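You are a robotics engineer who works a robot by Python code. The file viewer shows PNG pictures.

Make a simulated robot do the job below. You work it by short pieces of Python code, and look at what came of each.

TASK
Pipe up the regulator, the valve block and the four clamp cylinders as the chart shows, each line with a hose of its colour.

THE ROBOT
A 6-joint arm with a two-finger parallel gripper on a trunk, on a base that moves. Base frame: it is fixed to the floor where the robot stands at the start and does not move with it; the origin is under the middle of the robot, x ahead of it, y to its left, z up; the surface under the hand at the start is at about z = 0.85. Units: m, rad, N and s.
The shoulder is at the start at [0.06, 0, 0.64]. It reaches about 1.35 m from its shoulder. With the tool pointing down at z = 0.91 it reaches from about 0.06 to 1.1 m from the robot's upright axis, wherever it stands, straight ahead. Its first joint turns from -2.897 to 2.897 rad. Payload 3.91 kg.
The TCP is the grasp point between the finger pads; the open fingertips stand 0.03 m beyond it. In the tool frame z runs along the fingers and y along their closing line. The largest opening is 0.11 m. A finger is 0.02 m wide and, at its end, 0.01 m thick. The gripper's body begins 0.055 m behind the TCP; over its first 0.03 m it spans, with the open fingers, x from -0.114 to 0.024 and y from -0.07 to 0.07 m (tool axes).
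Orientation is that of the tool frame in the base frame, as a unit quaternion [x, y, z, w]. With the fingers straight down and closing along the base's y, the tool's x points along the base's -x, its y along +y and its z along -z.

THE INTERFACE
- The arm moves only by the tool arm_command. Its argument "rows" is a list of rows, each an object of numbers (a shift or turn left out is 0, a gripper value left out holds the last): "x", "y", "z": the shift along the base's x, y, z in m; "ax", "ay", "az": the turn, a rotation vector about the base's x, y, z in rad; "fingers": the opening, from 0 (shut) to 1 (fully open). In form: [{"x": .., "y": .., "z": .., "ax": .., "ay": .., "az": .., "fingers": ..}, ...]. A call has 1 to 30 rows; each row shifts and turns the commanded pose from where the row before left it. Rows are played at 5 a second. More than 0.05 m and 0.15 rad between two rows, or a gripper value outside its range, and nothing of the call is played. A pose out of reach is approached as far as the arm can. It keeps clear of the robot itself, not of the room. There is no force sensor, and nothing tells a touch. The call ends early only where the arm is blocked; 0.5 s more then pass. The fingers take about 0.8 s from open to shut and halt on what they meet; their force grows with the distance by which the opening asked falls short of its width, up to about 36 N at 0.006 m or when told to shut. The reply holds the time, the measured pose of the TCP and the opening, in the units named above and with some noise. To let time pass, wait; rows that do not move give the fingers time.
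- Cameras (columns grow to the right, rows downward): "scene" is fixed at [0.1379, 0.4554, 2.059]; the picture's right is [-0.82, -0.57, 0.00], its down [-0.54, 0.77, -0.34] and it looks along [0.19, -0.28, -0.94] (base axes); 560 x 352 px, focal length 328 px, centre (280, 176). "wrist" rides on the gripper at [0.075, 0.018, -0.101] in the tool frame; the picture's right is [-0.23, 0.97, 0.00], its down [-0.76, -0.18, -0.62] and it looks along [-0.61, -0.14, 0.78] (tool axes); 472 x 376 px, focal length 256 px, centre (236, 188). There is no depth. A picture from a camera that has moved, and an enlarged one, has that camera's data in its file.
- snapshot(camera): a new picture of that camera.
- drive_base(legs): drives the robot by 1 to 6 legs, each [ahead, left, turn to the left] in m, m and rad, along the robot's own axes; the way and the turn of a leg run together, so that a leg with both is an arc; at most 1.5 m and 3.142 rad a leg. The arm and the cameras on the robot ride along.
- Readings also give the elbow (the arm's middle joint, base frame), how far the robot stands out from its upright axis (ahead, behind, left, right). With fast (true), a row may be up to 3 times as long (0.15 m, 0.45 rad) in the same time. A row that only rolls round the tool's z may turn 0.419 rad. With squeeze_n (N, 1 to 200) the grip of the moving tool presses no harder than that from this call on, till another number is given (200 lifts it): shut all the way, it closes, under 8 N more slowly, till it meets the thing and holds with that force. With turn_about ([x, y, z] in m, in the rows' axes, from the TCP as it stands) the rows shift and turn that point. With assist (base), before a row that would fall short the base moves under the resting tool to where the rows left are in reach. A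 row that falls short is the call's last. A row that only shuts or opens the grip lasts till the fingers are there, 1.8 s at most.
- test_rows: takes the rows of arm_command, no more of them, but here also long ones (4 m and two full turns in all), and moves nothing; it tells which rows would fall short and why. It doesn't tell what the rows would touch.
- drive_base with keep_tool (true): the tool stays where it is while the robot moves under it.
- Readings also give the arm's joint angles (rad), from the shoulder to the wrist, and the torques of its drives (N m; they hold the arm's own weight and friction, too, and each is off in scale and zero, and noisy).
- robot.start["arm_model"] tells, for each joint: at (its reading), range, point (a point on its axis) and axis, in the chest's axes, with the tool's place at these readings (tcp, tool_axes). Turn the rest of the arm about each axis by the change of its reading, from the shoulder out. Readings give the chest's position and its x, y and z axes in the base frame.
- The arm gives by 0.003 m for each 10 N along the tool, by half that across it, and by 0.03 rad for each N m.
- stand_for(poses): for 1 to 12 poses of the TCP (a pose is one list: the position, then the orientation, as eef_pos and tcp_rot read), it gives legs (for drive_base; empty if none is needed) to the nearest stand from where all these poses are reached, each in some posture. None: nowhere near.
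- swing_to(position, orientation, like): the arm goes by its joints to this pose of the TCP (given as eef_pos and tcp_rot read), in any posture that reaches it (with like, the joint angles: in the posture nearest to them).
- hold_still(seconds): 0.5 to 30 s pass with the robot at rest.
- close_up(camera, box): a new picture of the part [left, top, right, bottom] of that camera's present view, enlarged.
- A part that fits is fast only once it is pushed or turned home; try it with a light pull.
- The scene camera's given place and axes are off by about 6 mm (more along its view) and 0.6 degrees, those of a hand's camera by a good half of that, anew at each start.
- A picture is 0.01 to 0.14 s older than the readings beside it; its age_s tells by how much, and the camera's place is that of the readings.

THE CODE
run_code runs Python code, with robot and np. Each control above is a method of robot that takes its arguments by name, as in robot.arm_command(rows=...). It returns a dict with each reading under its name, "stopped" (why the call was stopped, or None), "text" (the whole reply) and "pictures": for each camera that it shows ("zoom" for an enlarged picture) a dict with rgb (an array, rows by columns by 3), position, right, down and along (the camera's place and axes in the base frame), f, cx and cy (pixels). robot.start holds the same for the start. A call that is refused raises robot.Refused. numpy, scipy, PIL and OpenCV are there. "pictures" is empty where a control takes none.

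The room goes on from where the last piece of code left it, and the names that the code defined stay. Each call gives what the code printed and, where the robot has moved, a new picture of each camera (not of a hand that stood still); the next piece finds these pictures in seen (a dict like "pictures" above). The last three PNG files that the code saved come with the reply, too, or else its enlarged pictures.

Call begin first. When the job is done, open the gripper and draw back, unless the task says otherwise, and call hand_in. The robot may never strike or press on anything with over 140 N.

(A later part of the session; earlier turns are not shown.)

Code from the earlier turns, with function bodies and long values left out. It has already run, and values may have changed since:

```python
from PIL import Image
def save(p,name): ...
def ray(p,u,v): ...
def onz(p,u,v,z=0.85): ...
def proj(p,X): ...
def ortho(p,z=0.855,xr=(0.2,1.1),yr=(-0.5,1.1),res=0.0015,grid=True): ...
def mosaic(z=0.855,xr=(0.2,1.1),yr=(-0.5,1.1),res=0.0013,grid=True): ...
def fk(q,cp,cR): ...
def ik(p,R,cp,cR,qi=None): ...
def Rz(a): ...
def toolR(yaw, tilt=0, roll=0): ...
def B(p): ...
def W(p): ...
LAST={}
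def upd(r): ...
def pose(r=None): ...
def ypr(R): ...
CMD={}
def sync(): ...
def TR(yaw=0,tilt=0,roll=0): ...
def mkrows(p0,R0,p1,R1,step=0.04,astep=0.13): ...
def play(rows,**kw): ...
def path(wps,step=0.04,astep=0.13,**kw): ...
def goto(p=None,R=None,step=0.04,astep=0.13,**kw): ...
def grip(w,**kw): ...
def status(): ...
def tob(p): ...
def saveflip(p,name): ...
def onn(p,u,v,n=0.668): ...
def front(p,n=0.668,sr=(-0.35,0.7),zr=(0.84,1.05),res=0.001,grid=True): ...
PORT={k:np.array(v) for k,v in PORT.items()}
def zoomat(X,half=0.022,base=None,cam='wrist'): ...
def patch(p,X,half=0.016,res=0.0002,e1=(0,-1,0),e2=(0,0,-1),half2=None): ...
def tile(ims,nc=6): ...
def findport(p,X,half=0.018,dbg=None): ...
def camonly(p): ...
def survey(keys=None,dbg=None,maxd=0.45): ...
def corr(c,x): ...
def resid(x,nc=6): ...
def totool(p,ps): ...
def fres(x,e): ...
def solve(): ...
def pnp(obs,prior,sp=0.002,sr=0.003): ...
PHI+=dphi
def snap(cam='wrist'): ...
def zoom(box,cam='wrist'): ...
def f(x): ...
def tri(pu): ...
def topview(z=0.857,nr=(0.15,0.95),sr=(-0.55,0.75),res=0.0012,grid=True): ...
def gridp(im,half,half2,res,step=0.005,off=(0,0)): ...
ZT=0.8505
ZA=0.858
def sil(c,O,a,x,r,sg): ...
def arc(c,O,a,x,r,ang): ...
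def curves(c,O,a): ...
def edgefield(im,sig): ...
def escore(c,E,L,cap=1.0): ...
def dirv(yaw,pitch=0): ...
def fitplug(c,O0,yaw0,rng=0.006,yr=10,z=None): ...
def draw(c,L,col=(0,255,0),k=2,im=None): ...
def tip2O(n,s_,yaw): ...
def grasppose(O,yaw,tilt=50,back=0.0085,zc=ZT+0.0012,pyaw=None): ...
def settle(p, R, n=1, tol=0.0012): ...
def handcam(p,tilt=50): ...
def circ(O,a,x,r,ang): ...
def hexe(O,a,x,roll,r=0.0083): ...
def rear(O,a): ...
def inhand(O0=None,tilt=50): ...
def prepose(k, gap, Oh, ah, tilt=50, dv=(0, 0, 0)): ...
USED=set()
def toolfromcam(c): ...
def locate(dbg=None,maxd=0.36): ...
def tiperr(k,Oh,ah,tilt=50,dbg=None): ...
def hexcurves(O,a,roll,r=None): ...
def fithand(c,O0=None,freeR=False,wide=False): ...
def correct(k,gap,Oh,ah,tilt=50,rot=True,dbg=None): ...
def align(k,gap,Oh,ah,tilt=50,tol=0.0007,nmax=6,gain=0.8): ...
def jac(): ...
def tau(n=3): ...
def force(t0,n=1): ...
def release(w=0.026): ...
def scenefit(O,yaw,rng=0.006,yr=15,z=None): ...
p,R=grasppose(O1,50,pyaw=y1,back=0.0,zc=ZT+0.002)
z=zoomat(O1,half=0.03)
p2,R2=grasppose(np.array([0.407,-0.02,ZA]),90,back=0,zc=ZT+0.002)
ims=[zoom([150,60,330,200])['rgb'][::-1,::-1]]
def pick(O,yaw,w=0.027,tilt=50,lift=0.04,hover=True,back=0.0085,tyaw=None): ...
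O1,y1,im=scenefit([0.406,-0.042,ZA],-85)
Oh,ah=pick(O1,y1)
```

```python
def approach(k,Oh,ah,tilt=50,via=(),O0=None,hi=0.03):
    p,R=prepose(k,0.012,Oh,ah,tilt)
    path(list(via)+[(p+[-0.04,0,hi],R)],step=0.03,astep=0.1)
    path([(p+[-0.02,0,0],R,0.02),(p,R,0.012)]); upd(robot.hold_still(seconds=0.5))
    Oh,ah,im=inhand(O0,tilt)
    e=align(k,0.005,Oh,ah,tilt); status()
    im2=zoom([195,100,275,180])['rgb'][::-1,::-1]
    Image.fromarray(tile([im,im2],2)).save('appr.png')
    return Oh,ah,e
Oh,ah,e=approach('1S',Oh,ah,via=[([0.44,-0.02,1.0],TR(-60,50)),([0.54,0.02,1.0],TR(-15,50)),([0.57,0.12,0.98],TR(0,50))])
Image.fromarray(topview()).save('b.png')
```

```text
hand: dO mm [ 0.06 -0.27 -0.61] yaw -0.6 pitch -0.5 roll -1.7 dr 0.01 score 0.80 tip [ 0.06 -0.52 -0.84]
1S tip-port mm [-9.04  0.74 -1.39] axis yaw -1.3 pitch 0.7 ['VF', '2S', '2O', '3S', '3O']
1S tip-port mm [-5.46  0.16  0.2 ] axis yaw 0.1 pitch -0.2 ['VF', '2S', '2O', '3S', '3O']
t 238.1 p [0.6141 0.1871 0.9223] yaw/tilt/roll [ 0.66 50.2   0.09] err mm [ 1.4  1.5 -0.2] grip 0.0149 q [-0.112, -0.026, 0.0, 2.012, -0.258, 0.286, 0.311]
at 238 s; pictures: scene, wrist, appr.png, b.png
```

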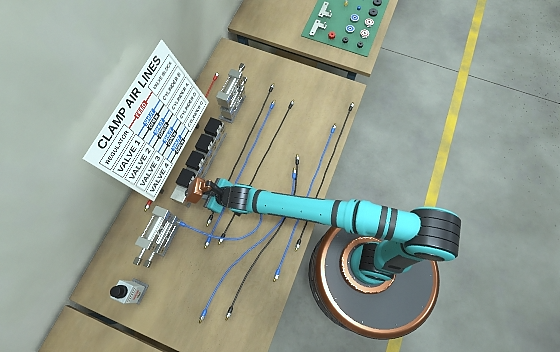

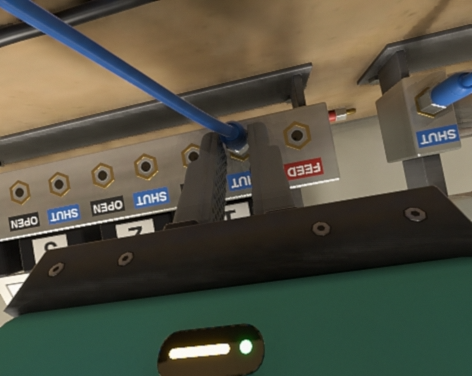

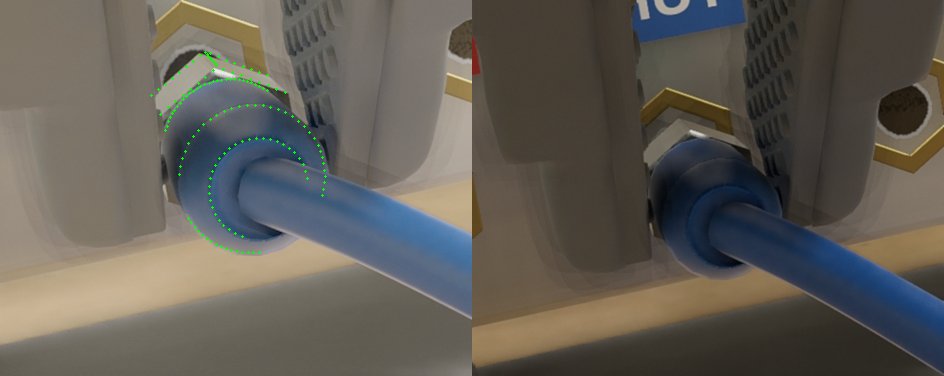

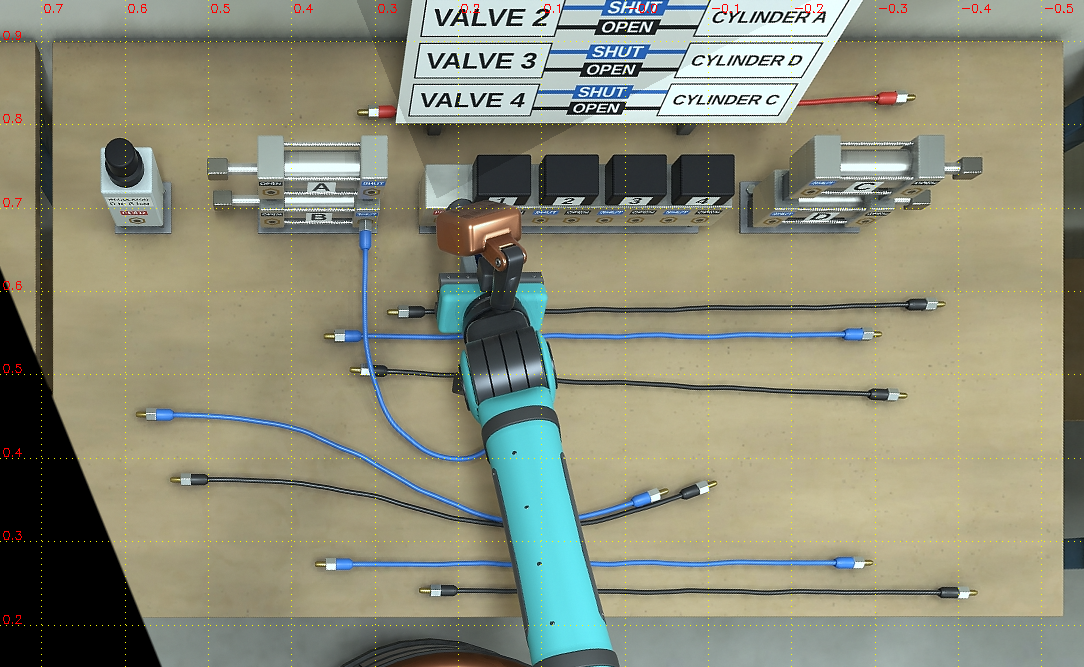

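```python
def quiet(f,*a,**k):
    import io,contextlib
    with contextlib.redirect_stdout(io.StringIO()): return f(*a,**k)
def insert(k,Oh,ah,e,tilt=50,Fmax=20):
    t0=tau(); depth=e[0]; tot=0; log=[]
    def step(d):
        nonlocal tot
        goto(CMD['p']+[d,0,0],step=0.004); tot+=d; F=force(t0); e,a=quiet(tiperr,k,Oh,ah,tilt)
        print('  cmd %5.1f  F %s  tip %s yaw %.1f pitch %.1f'%(tot*1000,np.round(F,1),np.round(e*1000,1),np.degrees(a[1]),np.degrees(a[2]))); return F,e
    F,e=step(0.003-depth)
    if F[0]>7: print('blocked at the mouth'); step(-0.008); return False
    F,e=step(0.004)
    for i in range(12):
        F,e=step(0.003 if F[0]<15 and e[0]<0.009 else 0.002)
        if F[0]>Fmax and e[0]>0.0085: break
        if F[0]>24 or e[0]>0.017: break
    d_in=e[0]
    if d_in<0.0085: print('not deep'); step(-F[0]*0.00028); return False
    F,e=step(-(F[0]+3)*0.00028)
    for i in range(4):
        if F[0]<-7: break
        F,e=step(-0.0015)
        if e[0]<d_in-0.002: break
    ok=F[0]<-6 and e[0]>d_in-0.001
    step(-F[0]*0.00025)
    print(k,'HOLDS' if ok else 'NOT SURE'); return ok
def inspect(k):
    z=zoomat(PORT[k]-[0.015,0,0],half=0.03)
    if z: Image.fromarray(z['rgb'][::-1,::-1]).save('insp.png')
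if insert('1S',Oh,ah,e):
    release(); USED.add('1S'); inspect('1S')
```

```text
cmd   8.5  F [-0.9 -0.4  0.3]  tip [ 2.5  0.1 -0.1] yaw 0.1 pitch -0.2
  cmd  12.5  F [ 3.1 -0.2  2.4]  tip [ 5.2 -0.5 -0. ] yaw 0.1 pitch -0.6
  cmd  15.5  F [ 3.3 -0.4  2.8]  tip [ 7.9 -0.5 -0. ] yaw 0.1 pitch -0.5
  cmd  18.5  F [7.1 0.3 3.7]  tip [ 9.2 -0.4  0. ] yaw 0.1 pitch -0.6
  cmd  20.5  F [11.   0.9  2. ]  tip [ 9.8 -0.4  0. ] yaw -0.0 pitch -0.6
  cmd  22.5  F [ 8.8 -0.1  1.5]  tip [11.9 -0.4 -0. ] yaw 0.1 pitch -0.5
  cmd  24.5  F [ 8.8 -0.5  1.4]  tip [13.7 -0.4 -0.1] yaw 0.1 pitch -0.5
  cmd  26.5  F [13.3 -0.1  2. ]  tip [14.3 -0.4 -0.1] yaw 0.0 pitch -0.6
  cmd  28.5  F [18.9 -1.2  2.9]  tip [14.3 -0.3 -0.2] yaw 0.0 pitch -1.0
  cmd  30.5  F [23.9 -2.8  3.5]  tip [15.6 -0.3 -0.5] yaw 0.2 pitch -1.1
  cmd  22.9  F [-3.6 -3.7  3.1]  tip [15.7 -0.3 -0.4] yaw 0.2 pitch -0.3
  cmd  21.4  F [-8.9 -3.   2.8]  tip [15.7 -0.3 -0.4] yaw 0.2 pitch -0.0
  cmd  23.6  F [ 0.  -2.2  3.2]  tip [15.6 -0.3 -0.4] yaw 0.2 pitch -0.3
1S HOLDS
at 256 s; pictures: scene, wrist, insp.png
```

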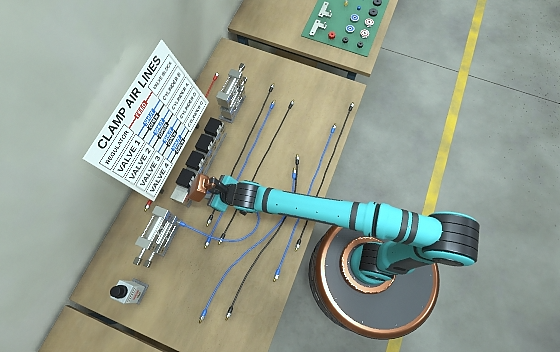

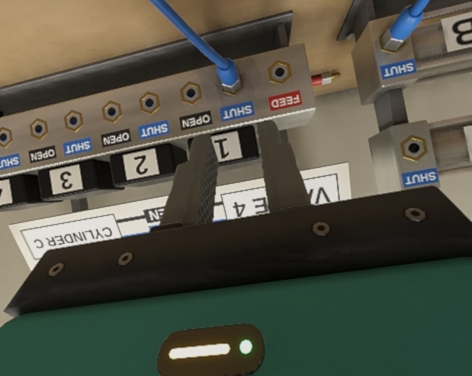

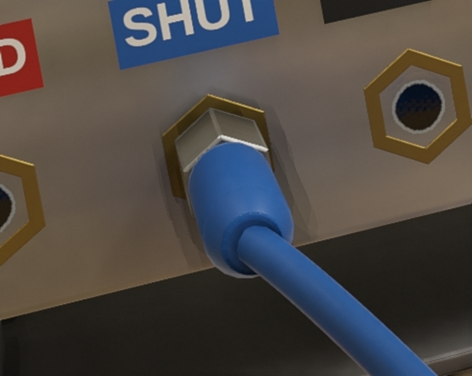

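```python
def basepose():
    x,y,h=LAST['robot x, y, heading']; b=B([x,y,0]); return b[0],b[1],h-PHI
def driveto(n,s_,keep=False):
    bn,bs,h=basepose(); d=Rz(-h)@np.array([n-bn,s_-bs,0])
    legs=[[float(d[0]),float(d[1]),0]]
    if abs(h)>0.03: legs.append([0,0,float(-h)])
    r=upd(robot.drive_base(legs=legs,keep_tool=True) if keep else robot.drive_base(legs=legs))
    if r['stopped']: print('drive stopped',r['stopped'])
    upd(robot.hold_still(seconds=0.5)); sync(); print('base',np.round(basepose(),3))
goto([0.48,0.12,1.08],TR(-30,45))
driveto(-0.19,-0.12)
goto([0.40,-0.08,1.08],TR(-60,45))
O1,y1,im=scenefit(tip2O(0.547,-0.308,-90),-90); Image.fromarray(im).save('a.png')
Image.fromarray(topview()).save('b.png')
Oh,ah=pick(O1,y1); status()
```

```text
base [-0.188 -0.12  -0.006]
scene [ 0.5494 -0.2817  0.858 ] -90.8 0.71
offset [-0.9  0.1 -0.5] final [ 1.1  0.2 -0.8]
grip 0.0147
grip 0.0147
hand: dO mm [ 0.09 -0.23 -0.64] yaw 0.7 pitch 0.3 roll -1.7 dr 0.00 score 0.80 tip [ 0.09  0.08 -0.5 ]
t 269.7 p [ 0.5492 -0.258   0.92  ] yaw/tilt/roll [-90.73  49.87   0.13] err mm [-1.4 -1.2  0.8] grip 0.0147 q [-0.031, 0.178, 0.0, 1.773, -0.897, 1.36, 1.897]
at 270 s; pictures: scene, wrist, a.png, b.png, pick.png
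```

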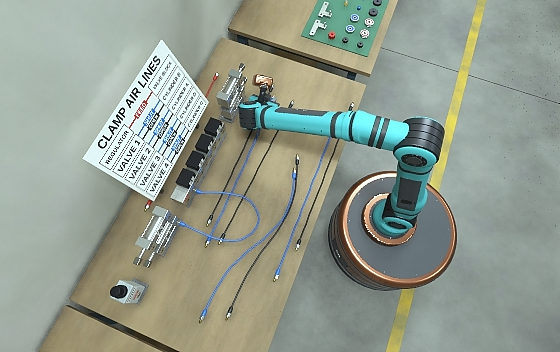

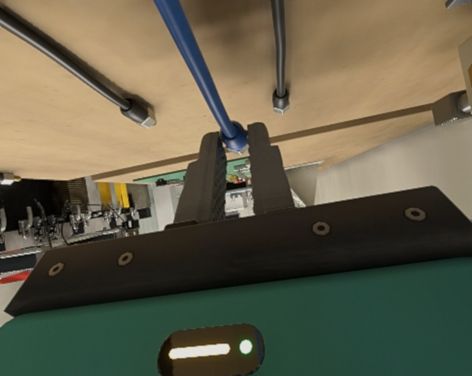

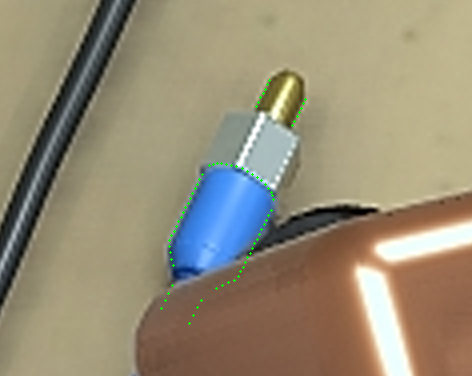

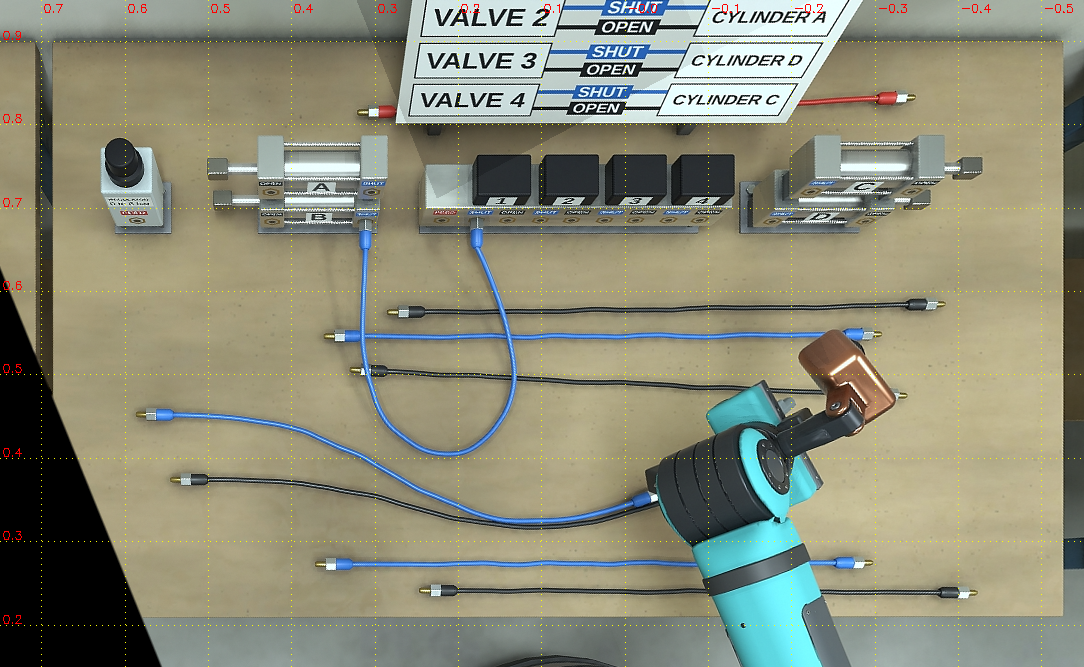

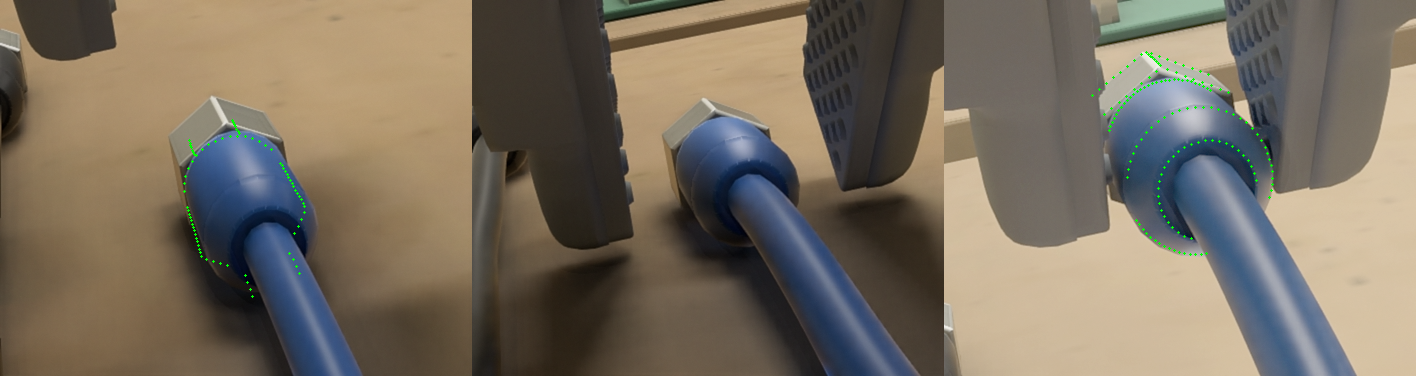

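```python
path([([0.545,-0.35,0.93],None,0.025),([0.535,-0.52,0.95],None,0.025)]); status()
Image.fromarray(topview()).save('a.png')
Oh,ah,e=approach('DS',Oh,ah,via=[([0.54,-0.42,1.02],TR(-45,50)),([0.56,-0.28,1.02],TR(0,50))])
Image.fromarray(topview()).save('b.png')
```

```text
t 273.2 p [ 0.534 -0.52   0.952] yaw/tilt/roll [-90.73  49.87   0.13] err mm [-1. -0.  2.] grip 0.0147 q [0.349, 0.208, 0.0, 1.676, -0.934, 1.114, 1.613]
hand: dO mm [-0.27 -0.36 -0.66] yaw -0.7 pitch -0.5 roll -1.0 dr -0.01 score 0.76 tip [-0.27 -0.67 -0.88]
DS tip-port mm [-11.78  -1.73  -0.46] axis yaw -1.7 pitch -0.9 ['4S', '4O']
DS tip-port mm [-6.66 -1.22 -0.33] axis yaw 0.2 pitch -0.1 ['4S', '4O']
DS tip-port mm [-5.09  0.54  0.02] axis yaw 0.3 pitch 0.0 ['4S', '4O']
t 282.8 p [ 0.6146 -0.1562  0.917 ] yaw/tilt/roll [ 1.07 50.36  0.13] err mm [ 0.3 -0.8 -0.9] grip 0.0147 q [0.065, 0.028, 0.0, 1.962, 0.239, 0.279, -0.283]
at 283 s; pictures: scene, wrist, a.png, appr.png, b.png
```

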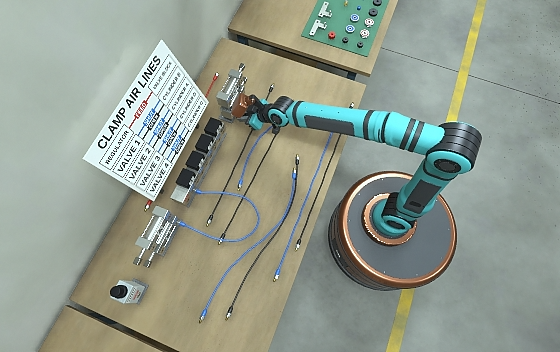

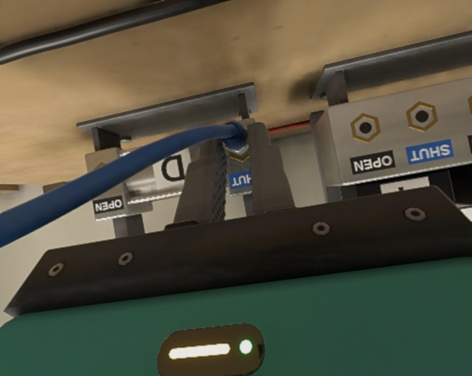

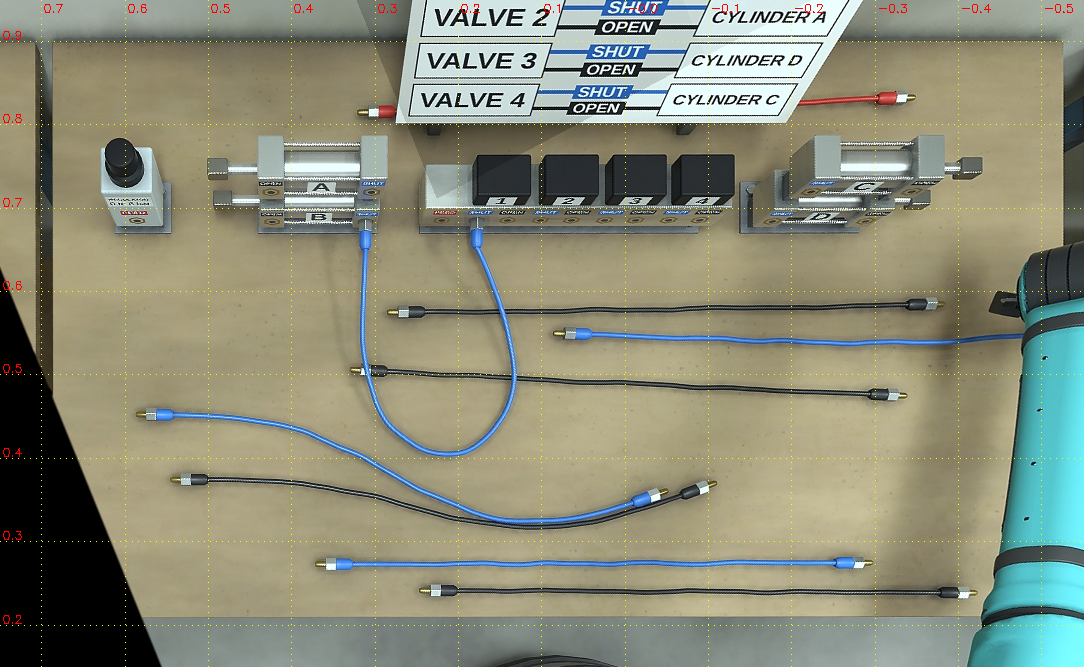

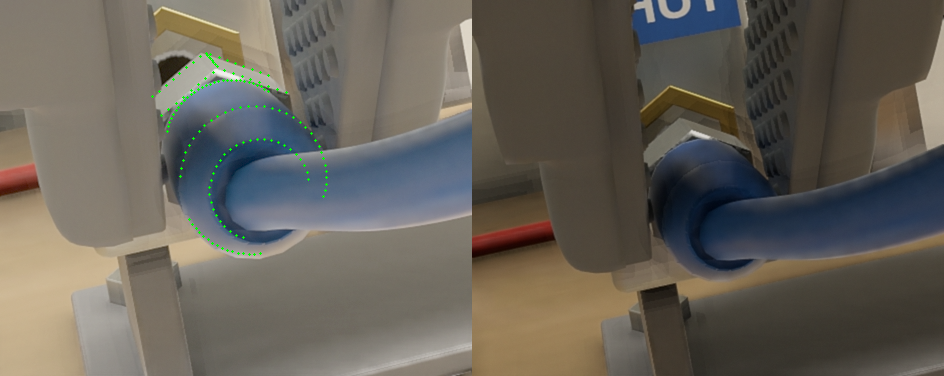

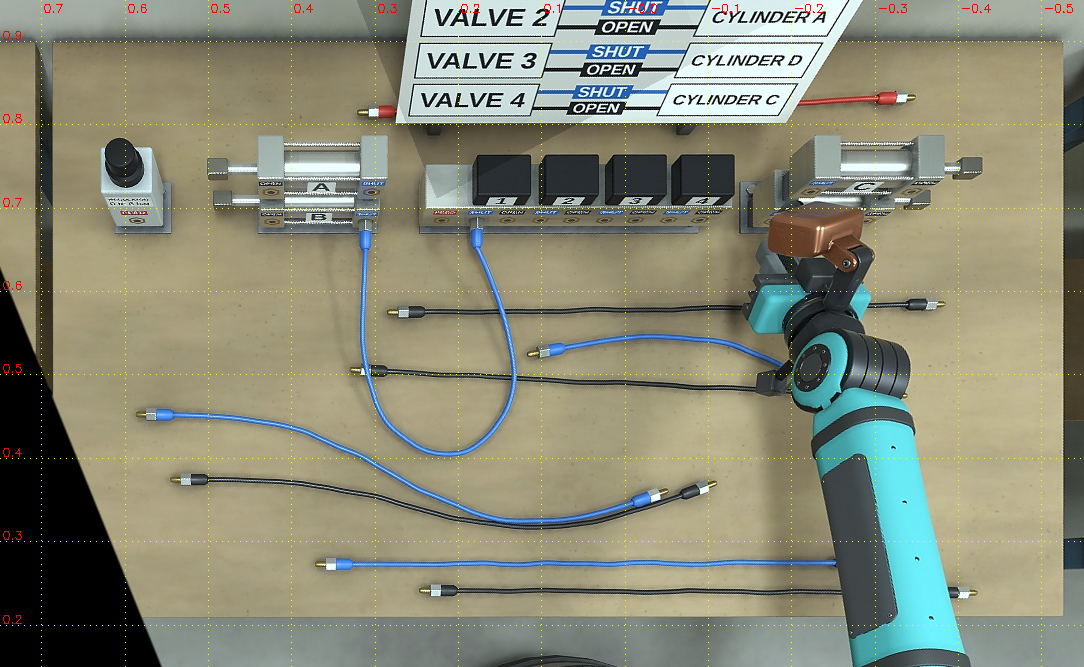

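```python
if insert('DS',Oh,ah,e):
    release(); USED.add('DS'); inspect('DS')
    goto([0.5,-0.12,1.10]); goto([0.35,0.0,1.12],TR(50,50))
    Image.fromarray(topview()).save('b.png')
```

```text
cmd   8.1  F [-1.   0.   0.5]  tip [ 2.4 -0.4  1.2] yaw 0.3 pitch -0.1
  cmd  12.1  F [2.3 0.4 0.9]  tip [ 4.6 -0.6  0.7] yaw 0.2 pitch -0.2
  cmd  15.1  F [4.4 1.3 0.5]  tip [ 7.9 -0.5  0.8] yaw 0.0 pitch 0.0
  cmd  18.1  F [7.8 4.  3. ]  tip [ 9.  -0.5  0.8] yaw -0.1 pitch -0.5
  cmd  21.1  F [9.1 2.3 1.2]  tip [12.6 -0.4  0.6] yaw 0.1 pitch -0.4
  cmd  23.1  F [9.4 2.9 1.3]  tip [13.6 -0.5  0.6] yaw -0.0 pitch -0.3
  cmd  25.1  F [12.7  1.   1.3]  tip [14.1 -0.4  0.6] yaw 0.0 pitch -0.5
  cmd  27.1  F [21.6 -0.1  2.4]  tip [14.2 -0.4  0.4] yaw 0.1 pitch -0.8
  cmd  20.2  F [ 1.  -0.2  0.3]  tip [14.4 -0.4  0.5] yaw 0.2 pitch 0.1
  cmd  18.7  F [-7.   0.7  2.1]  tip [14.2 -0.5  0.5] yaw 0.1 pitch 0.2
  cmd  20.5  F [-3.4  0.9  3. ]  tip [14.1 -0.5  0.6] yaw 0.0 pitch 0.2
DS HOLDS
at 301 s; pictures: scene, wrist, insp.png, b.png
```

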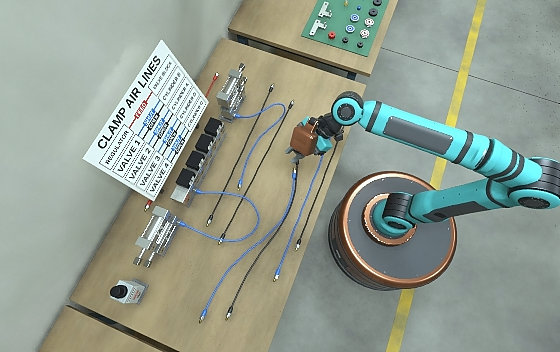

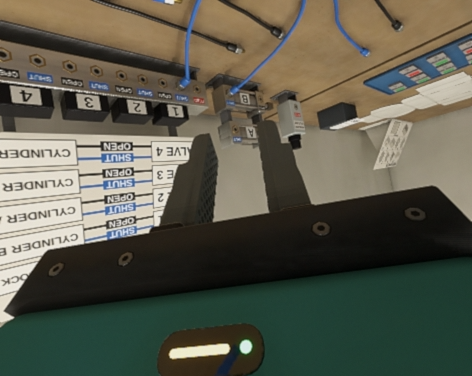

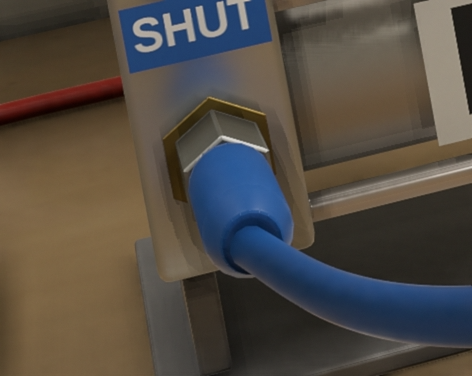

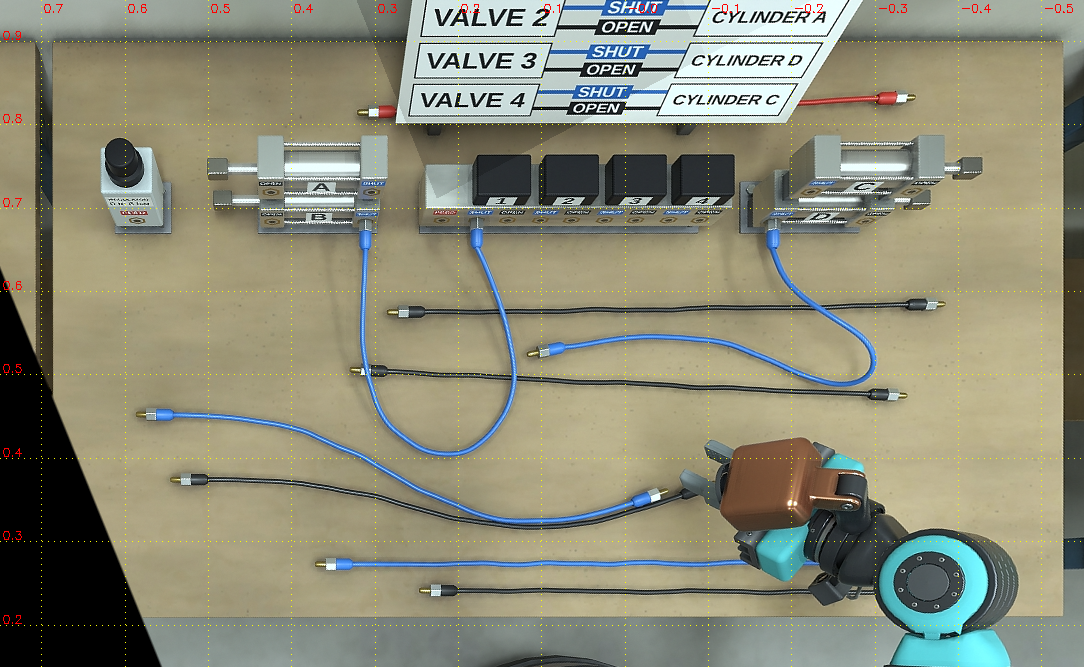

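```python
O1,y1,im=scenefit([0.528,0.092,ZA],100)
goto([0.48,0.02,1.06],TR(90,50))
Oh,ah=pick(O1,y1); status()
Oh,ah,e=approach('3S',Oh,ah,via=[([0.50,0.10,1.0],None),([0.40,0.22,1.0],TR(80,50)),([0.50,0.17,1.0],TR(20,50))])
Image.fromarray(topview()).save('b.png')
```

```text
scene [0.5299 0.0934 0.858 ] 101.5 0.81
offset [ 1.4 -1.2  0.7] final [-0.6  0.1  0.3]
grip 0.0149
grip 0.0149
hand: dO mm [-0.12 -0.02 -0.92] yaw -0.1 pitch -0.0 roll -0.6 dr 0.00 score 0.82 tip [-0.12 -0.05 -0.92]
t 310.0 p [0.5332 0.0694 0.9195] yaw/tilt/roll [1.0148e+02 4.9920e+01 7.0000e-02] err mm [-0.3 -0.7  1.6] grip 0.0149 q [-0.054, 0.199, 0.0, 1.747, 0.867, 1.438, -1.953]
hand: dO mm [-0.36 -0.17 -1.24] yaw 0.7 pitch 0.7 roll -1.9 dr -0.00 score 0.79 tip [-0.37  0.14 -0.94]
3S tip-port mm [-10.94  -1.19   0.57] axis yaw 1.0 pitch 0.6 ['1O', '2S', '2O', '4S', '4O']
3S tip-port mm [-6.2  -0.79 -0.61] axis yaw -0.0 pitch 0.1 ['1O', '2S', '2O', '4S', '4O']
3S tip-port mm [-5.61  0.67 -0.08] axis yaw -0.0 pitch 0.1 ['1O', '2S', '2O', '4S', '4O']
t 320.0 p [0.615  0.0399 0.9229] yaw/tilt/roll [-0.79 49.33  0.1 ] err mm [ 1.2 -1.6  0.3] grip 0.0149 q [-0.272, 0.061, 0.0, 1.908, -0.592, 0.389, 0.745]
at 320 s; pictures: scene, wrist, pick.png, appr.png, b.png
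```

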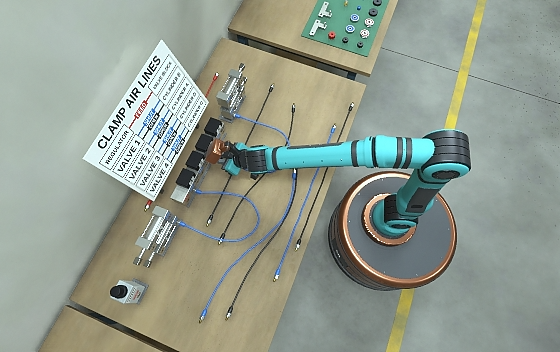

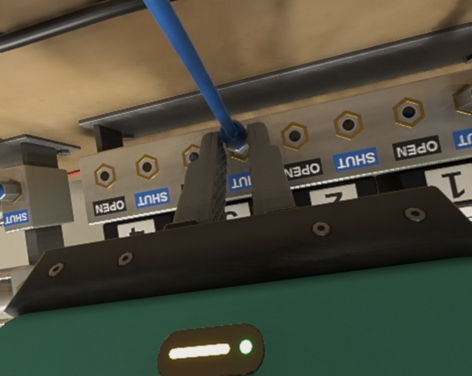

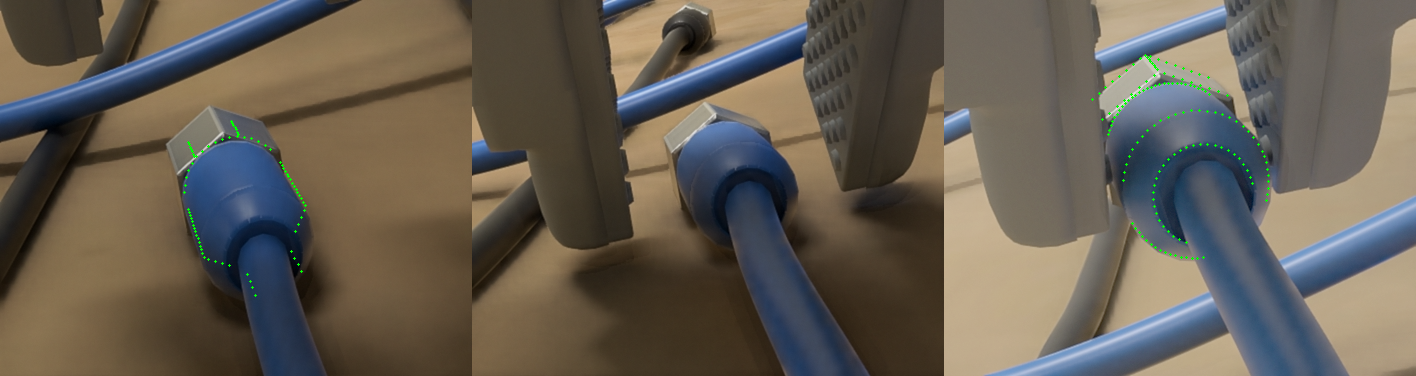

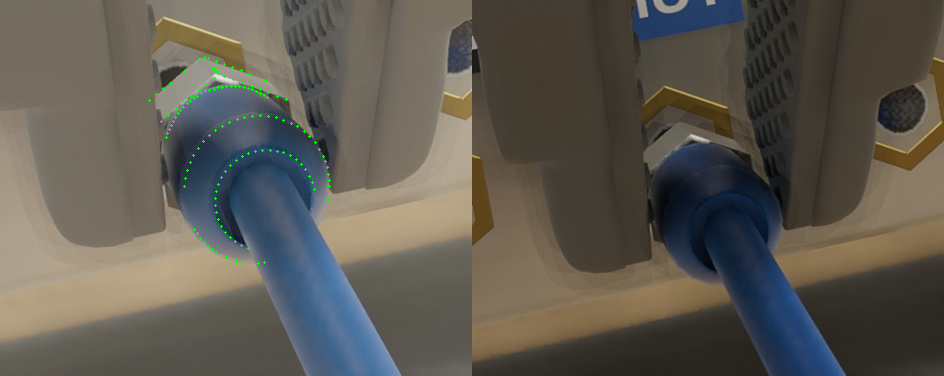

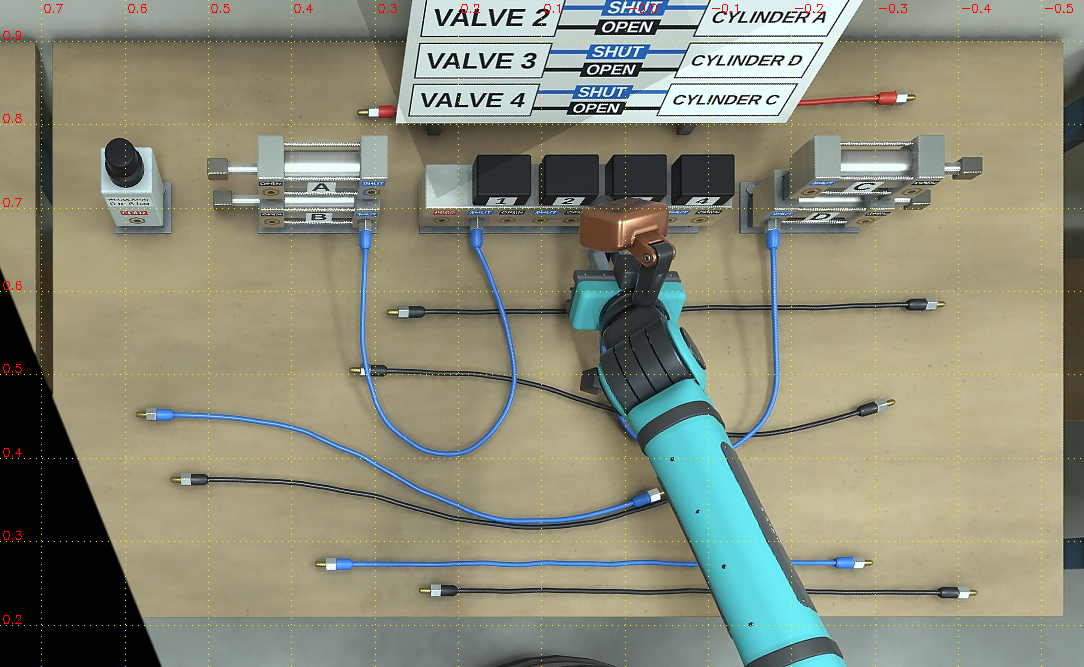

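```python
if insert('3S',Oh,ah,e):
    release(); USED.add('3S'); inspect('3S')
    goto([0.5,0.03,1.10]); goto([0.32,-0.10,1.15],TR(0,50))
    Image.fromarray(topview()).save('b.png')
```

```text
cmd   8.6  F [1.5 3.  2.6]  tip [2.  0.3 0.4] yaw -0.3 pitch -0.1
  cmd  12.6  F [4.7 1.4 3.5]  tip [4.8 0.2 0.4] yaw -0.1 pitch -0.4
  cmd  15.6  F [6.  2.4 3. ]  tip [7.2 0.2 0.3] yaw -0.2 pitch -0.3
  cmd  18.6  F [11.4  1.5  0.6]  tip [8.6 0.2 0.3] yaw -0.1 pitch -0.5
  cmd  21.6  F [9.1 1.3 3.4]  tip [11.7  0.2  0.3] yaw -0.1 pitch -0.6
  cmd  23.6  F [12.6  3.6  4.1]  tip [13.3  0.2  0.2] yaw -0.3 pitch -0.7
  cmd  25.6  F [19.9  3.7  4.6]  tip [13.3  0.2  0.2] yaw -0.2 pitch -0.9
  cmd  27.6  F [21.6  4.2  5.4]  tip [15.2  0.2  0.2] yaw -0.2 pitch -1.3
  cmd  20.7  F [-0.9  1.4  3.1]  tip [15.2  0.2  0.4] yaw -0.1 pitch -0.1
  cmd  19.2  F [-9.7  1.   2. ]  tip [15.2  0.2  0.5] yaw -0.2 pitch 0.5
  cmd  21.7  F [-2.3  1.   2.9]  tip [15.2  0.2  0.4] yaw -0.2 pitch 0.1
3S HOLDS
at 339 s; pictures: scene, wrist, insp.png, b.png
```

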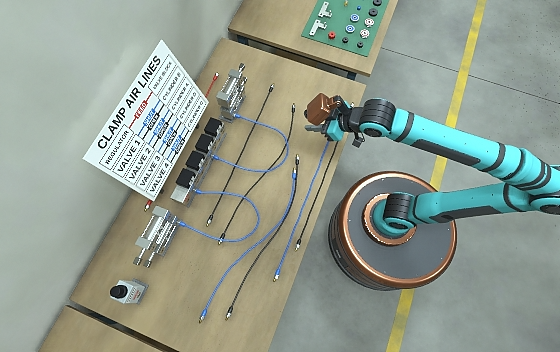

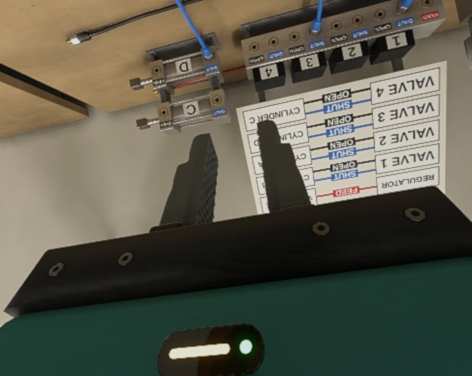

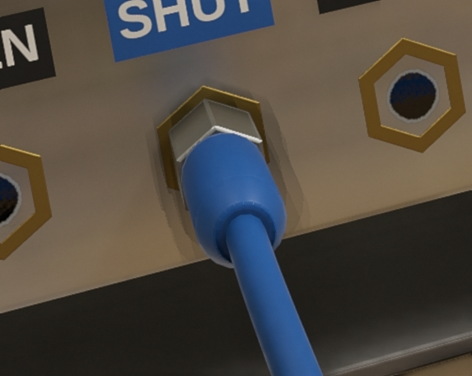

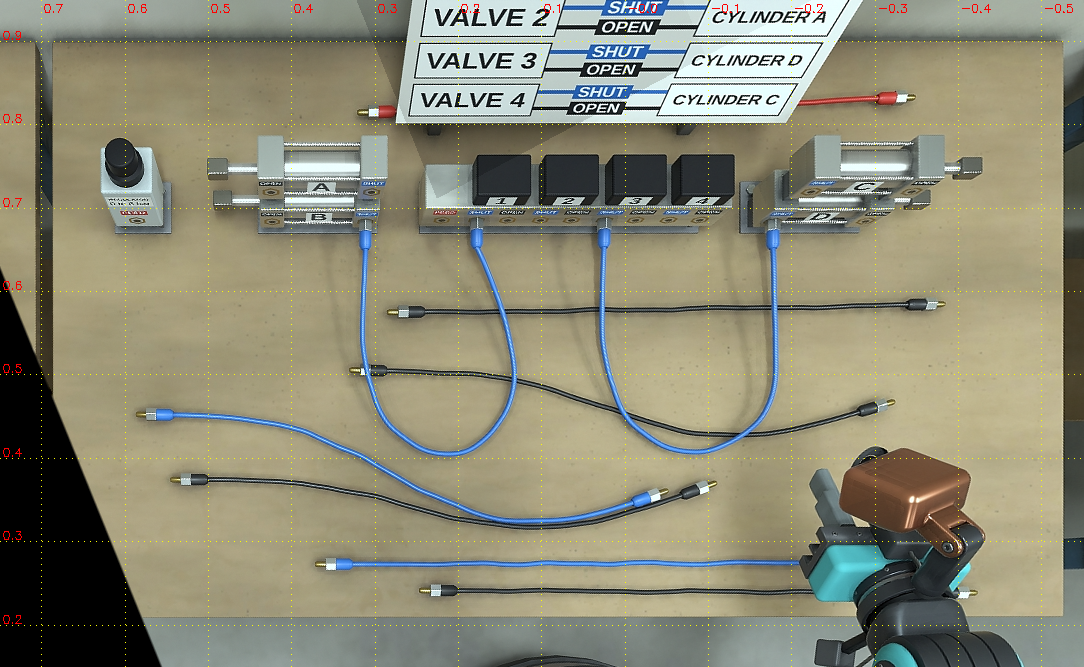

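```python
O1,y1,im=scenefit(tip2O(0.584,-0.384,-90),-90)
goto([0.50,-0.28,1.08],TR(-70,50))
Oh,ah=pick(O1,y1); status()
path([([0.58,-0.58,0.95],TR(-90,50),0.025),([0.57,-0.66,1.15],TR(-90,60),0.025),([0.55,-0.58,1.37],TR(-90,70),0.025)]); upd(robot.hold_still(seconds=1)); status()
Image.fromarray(topview()).save('b.png')
```

```text
scene [ 0.5848 -0.3572  0.858 ] -89.4 0.93
offset [ 2.9 -0.4  1.6] final [-0.8  1.6  0.3]
grip 0.0144
grip 0.0144
hand: dO mm [-1.02 -0.35 -0.17] yaw -1.6 pitch -1.3 roll -1.1 dr -0.01 score 0.87 tip [-1.03 -1.07 -0.75]
t 349.2 p [ 0.5828 -0.3328  0.9169] yaw/tilt/roll [-89.27  50.15   0.14] err mm [ 1.1 -1.1 -0.2] grip 0.0144 q [0.075, 0.229, 0.0, 1.714, -0.93, 1.267, 1.813]
t 357.5 p [ 0.5536 -0.58    1.369 ] yaw/tilt/roll [-8.974e+01  7.001e+01  6.000e-02] err mm [ 3.6  0.  -1. ] grip 0.0144 q [0.372, 0.335, 0.0, 0.829, -1.096, 1.386, 1.058]
at 358 s; pictures: scene, wrist, pick.png, b.png
```

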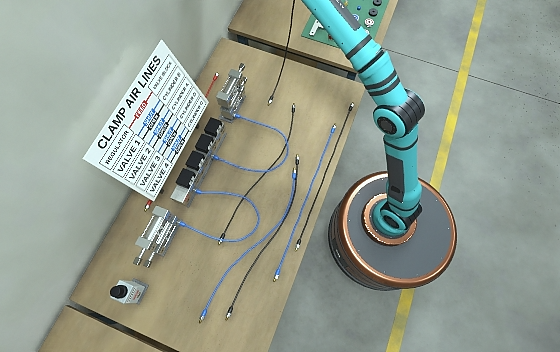

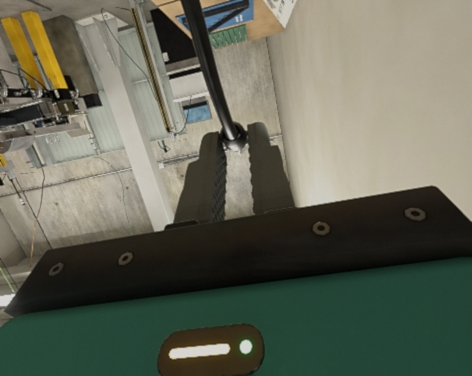

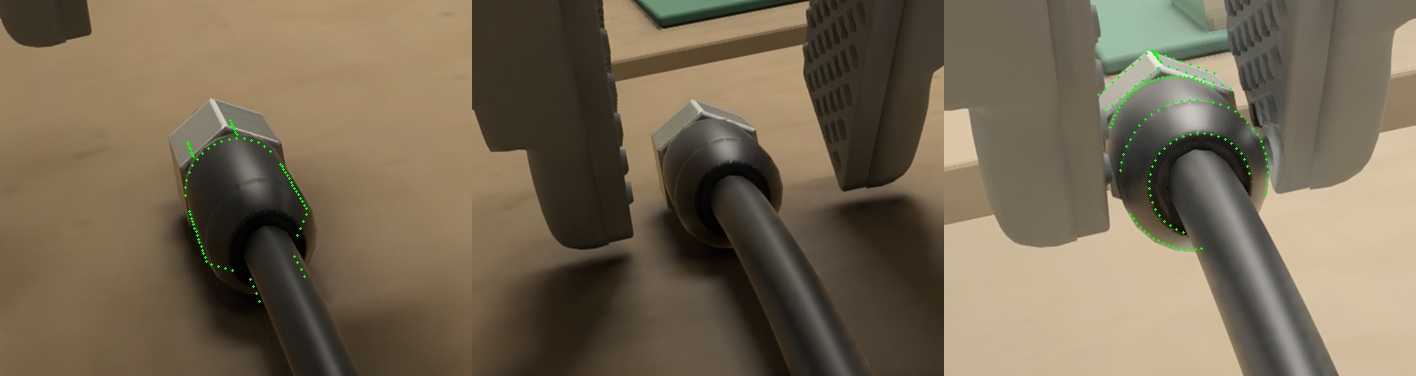

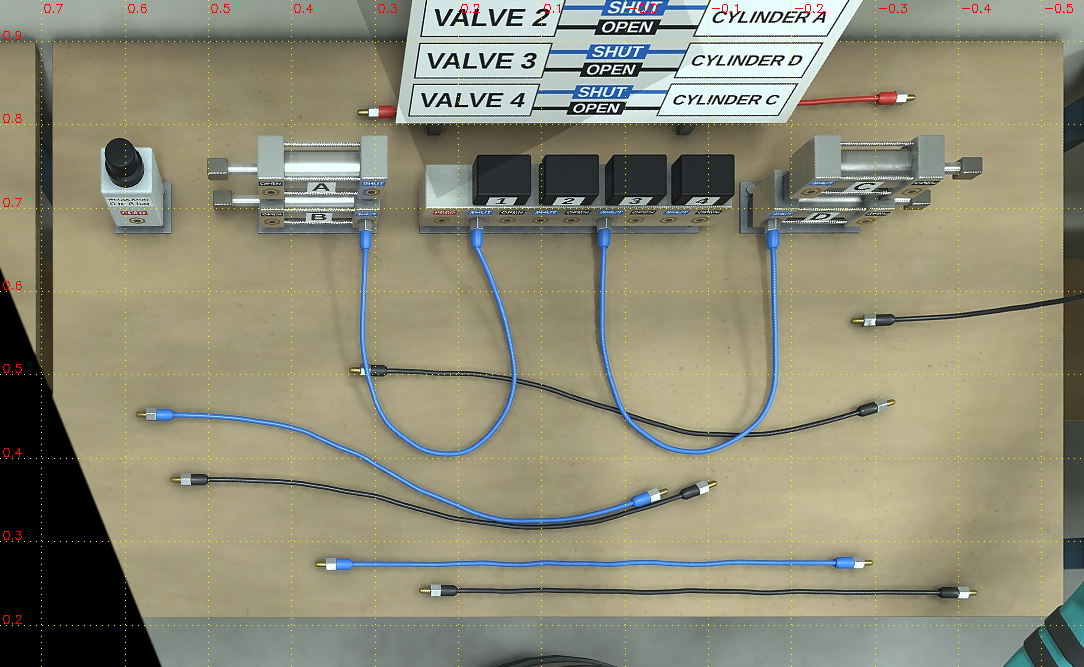

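```python
path([([0.55,-0.52,1.48],TR(-90,90),0.02)]); upd(robot.hold_still(seconds=2)); status()
save(zoom([220,20,360,130],'scene'),'a.png')
Image.fromarray(topview(nr=(0.3,0.8),sr=(-0.6,0.1))).save('b.png')
```

```text
t 361.5 p [ 0.5521 -0.5209  1.4797] yaw/tilt/roll [-89.81  89.72   0.09] err mm [ 2.1 -0.9 -0.3] grip 0.0144 q [0.279, 0.34, 0.0, 0.733, -1.428, 1.325, 1.059]
at 362 s; pictures: scene, wrist, a.png, b.png
```

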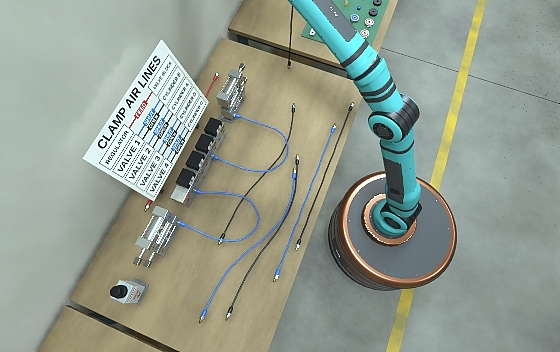

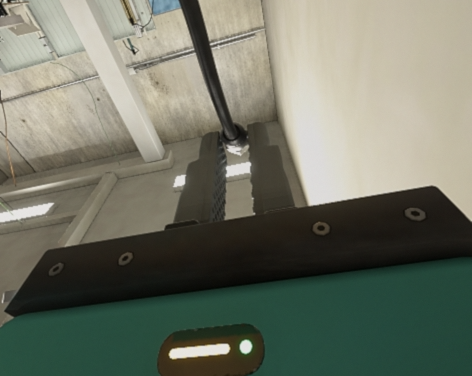

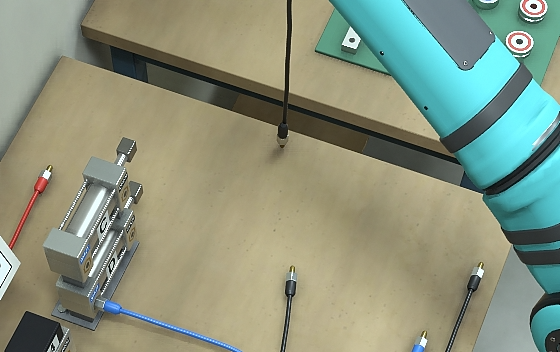

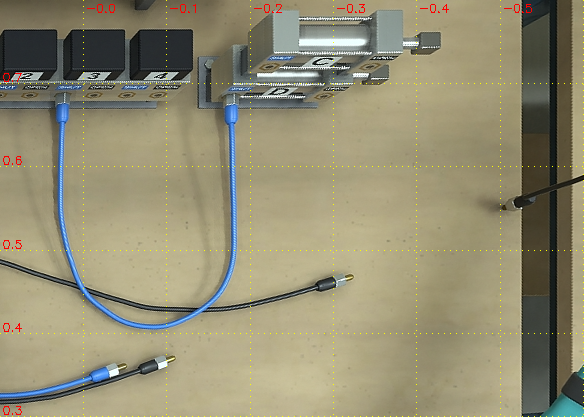

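```python
path([([0.55,-0.45,1.48],TR(-80,90),0.015),([0.54,-0.30,1.43],TR(-50,80),0.02),([0.52,-0.12,1.33],TR(-15,70),0.025),([0.50,0.03,1.18],TR(15,60),0.025),([0.50,0.11,1.04],TR(25,50),0.025)],astep=0.08); status()
Image.fromarray(topview()).save('a.png')
Oh,ah,e=approach('3O',Oh,ah,via=[([0.55,0.02,1.0],TR(0,50))])
Image.fromarray(topview()).save('b.png')
```

```text
t 373.1 p [0.4994 0.1094 1.0399] yaw/tilt/roll [24.9  49.71 -0.18] err mm [-0.6 -0.6 -0.1] grip 0.0144 q [-0.332, -0.14, 0.0, 1.904, 0.155, 0.515, -0.204]
hand: dO mm [-0.42 -0.44 -0.33] yaw -1.5 pitch -1.3 roll -0.9 dr -0.03 score 0.83 tip [-0.43 -1.08 -0.89]
3O tip-port mm [-10.93  -2.91  -1.  ] axis yaw -0.1 pitch 0.0 ['1O', '2S', '2O', '4O']
3O tip-port mm [-6.05  0.36 -0.03] axis yaw -0.1 pitch 0.1 ['1O', '2S', '2O', '4S', '4O']
t 377.8 p [0.6125 0.0045 0.92  ] yaw/tilt/roll [1.330e+00 5.138e+01 1.000e-02] err mm [-0.5 -0.5 -1.6] grip 0.0144 q [-0.206, 0.04, 0.0, 1.946, -0.49, 0.298, 0.586]
at 378 s; pictures: scene, wrist, a.png, appr.png, b.png
```

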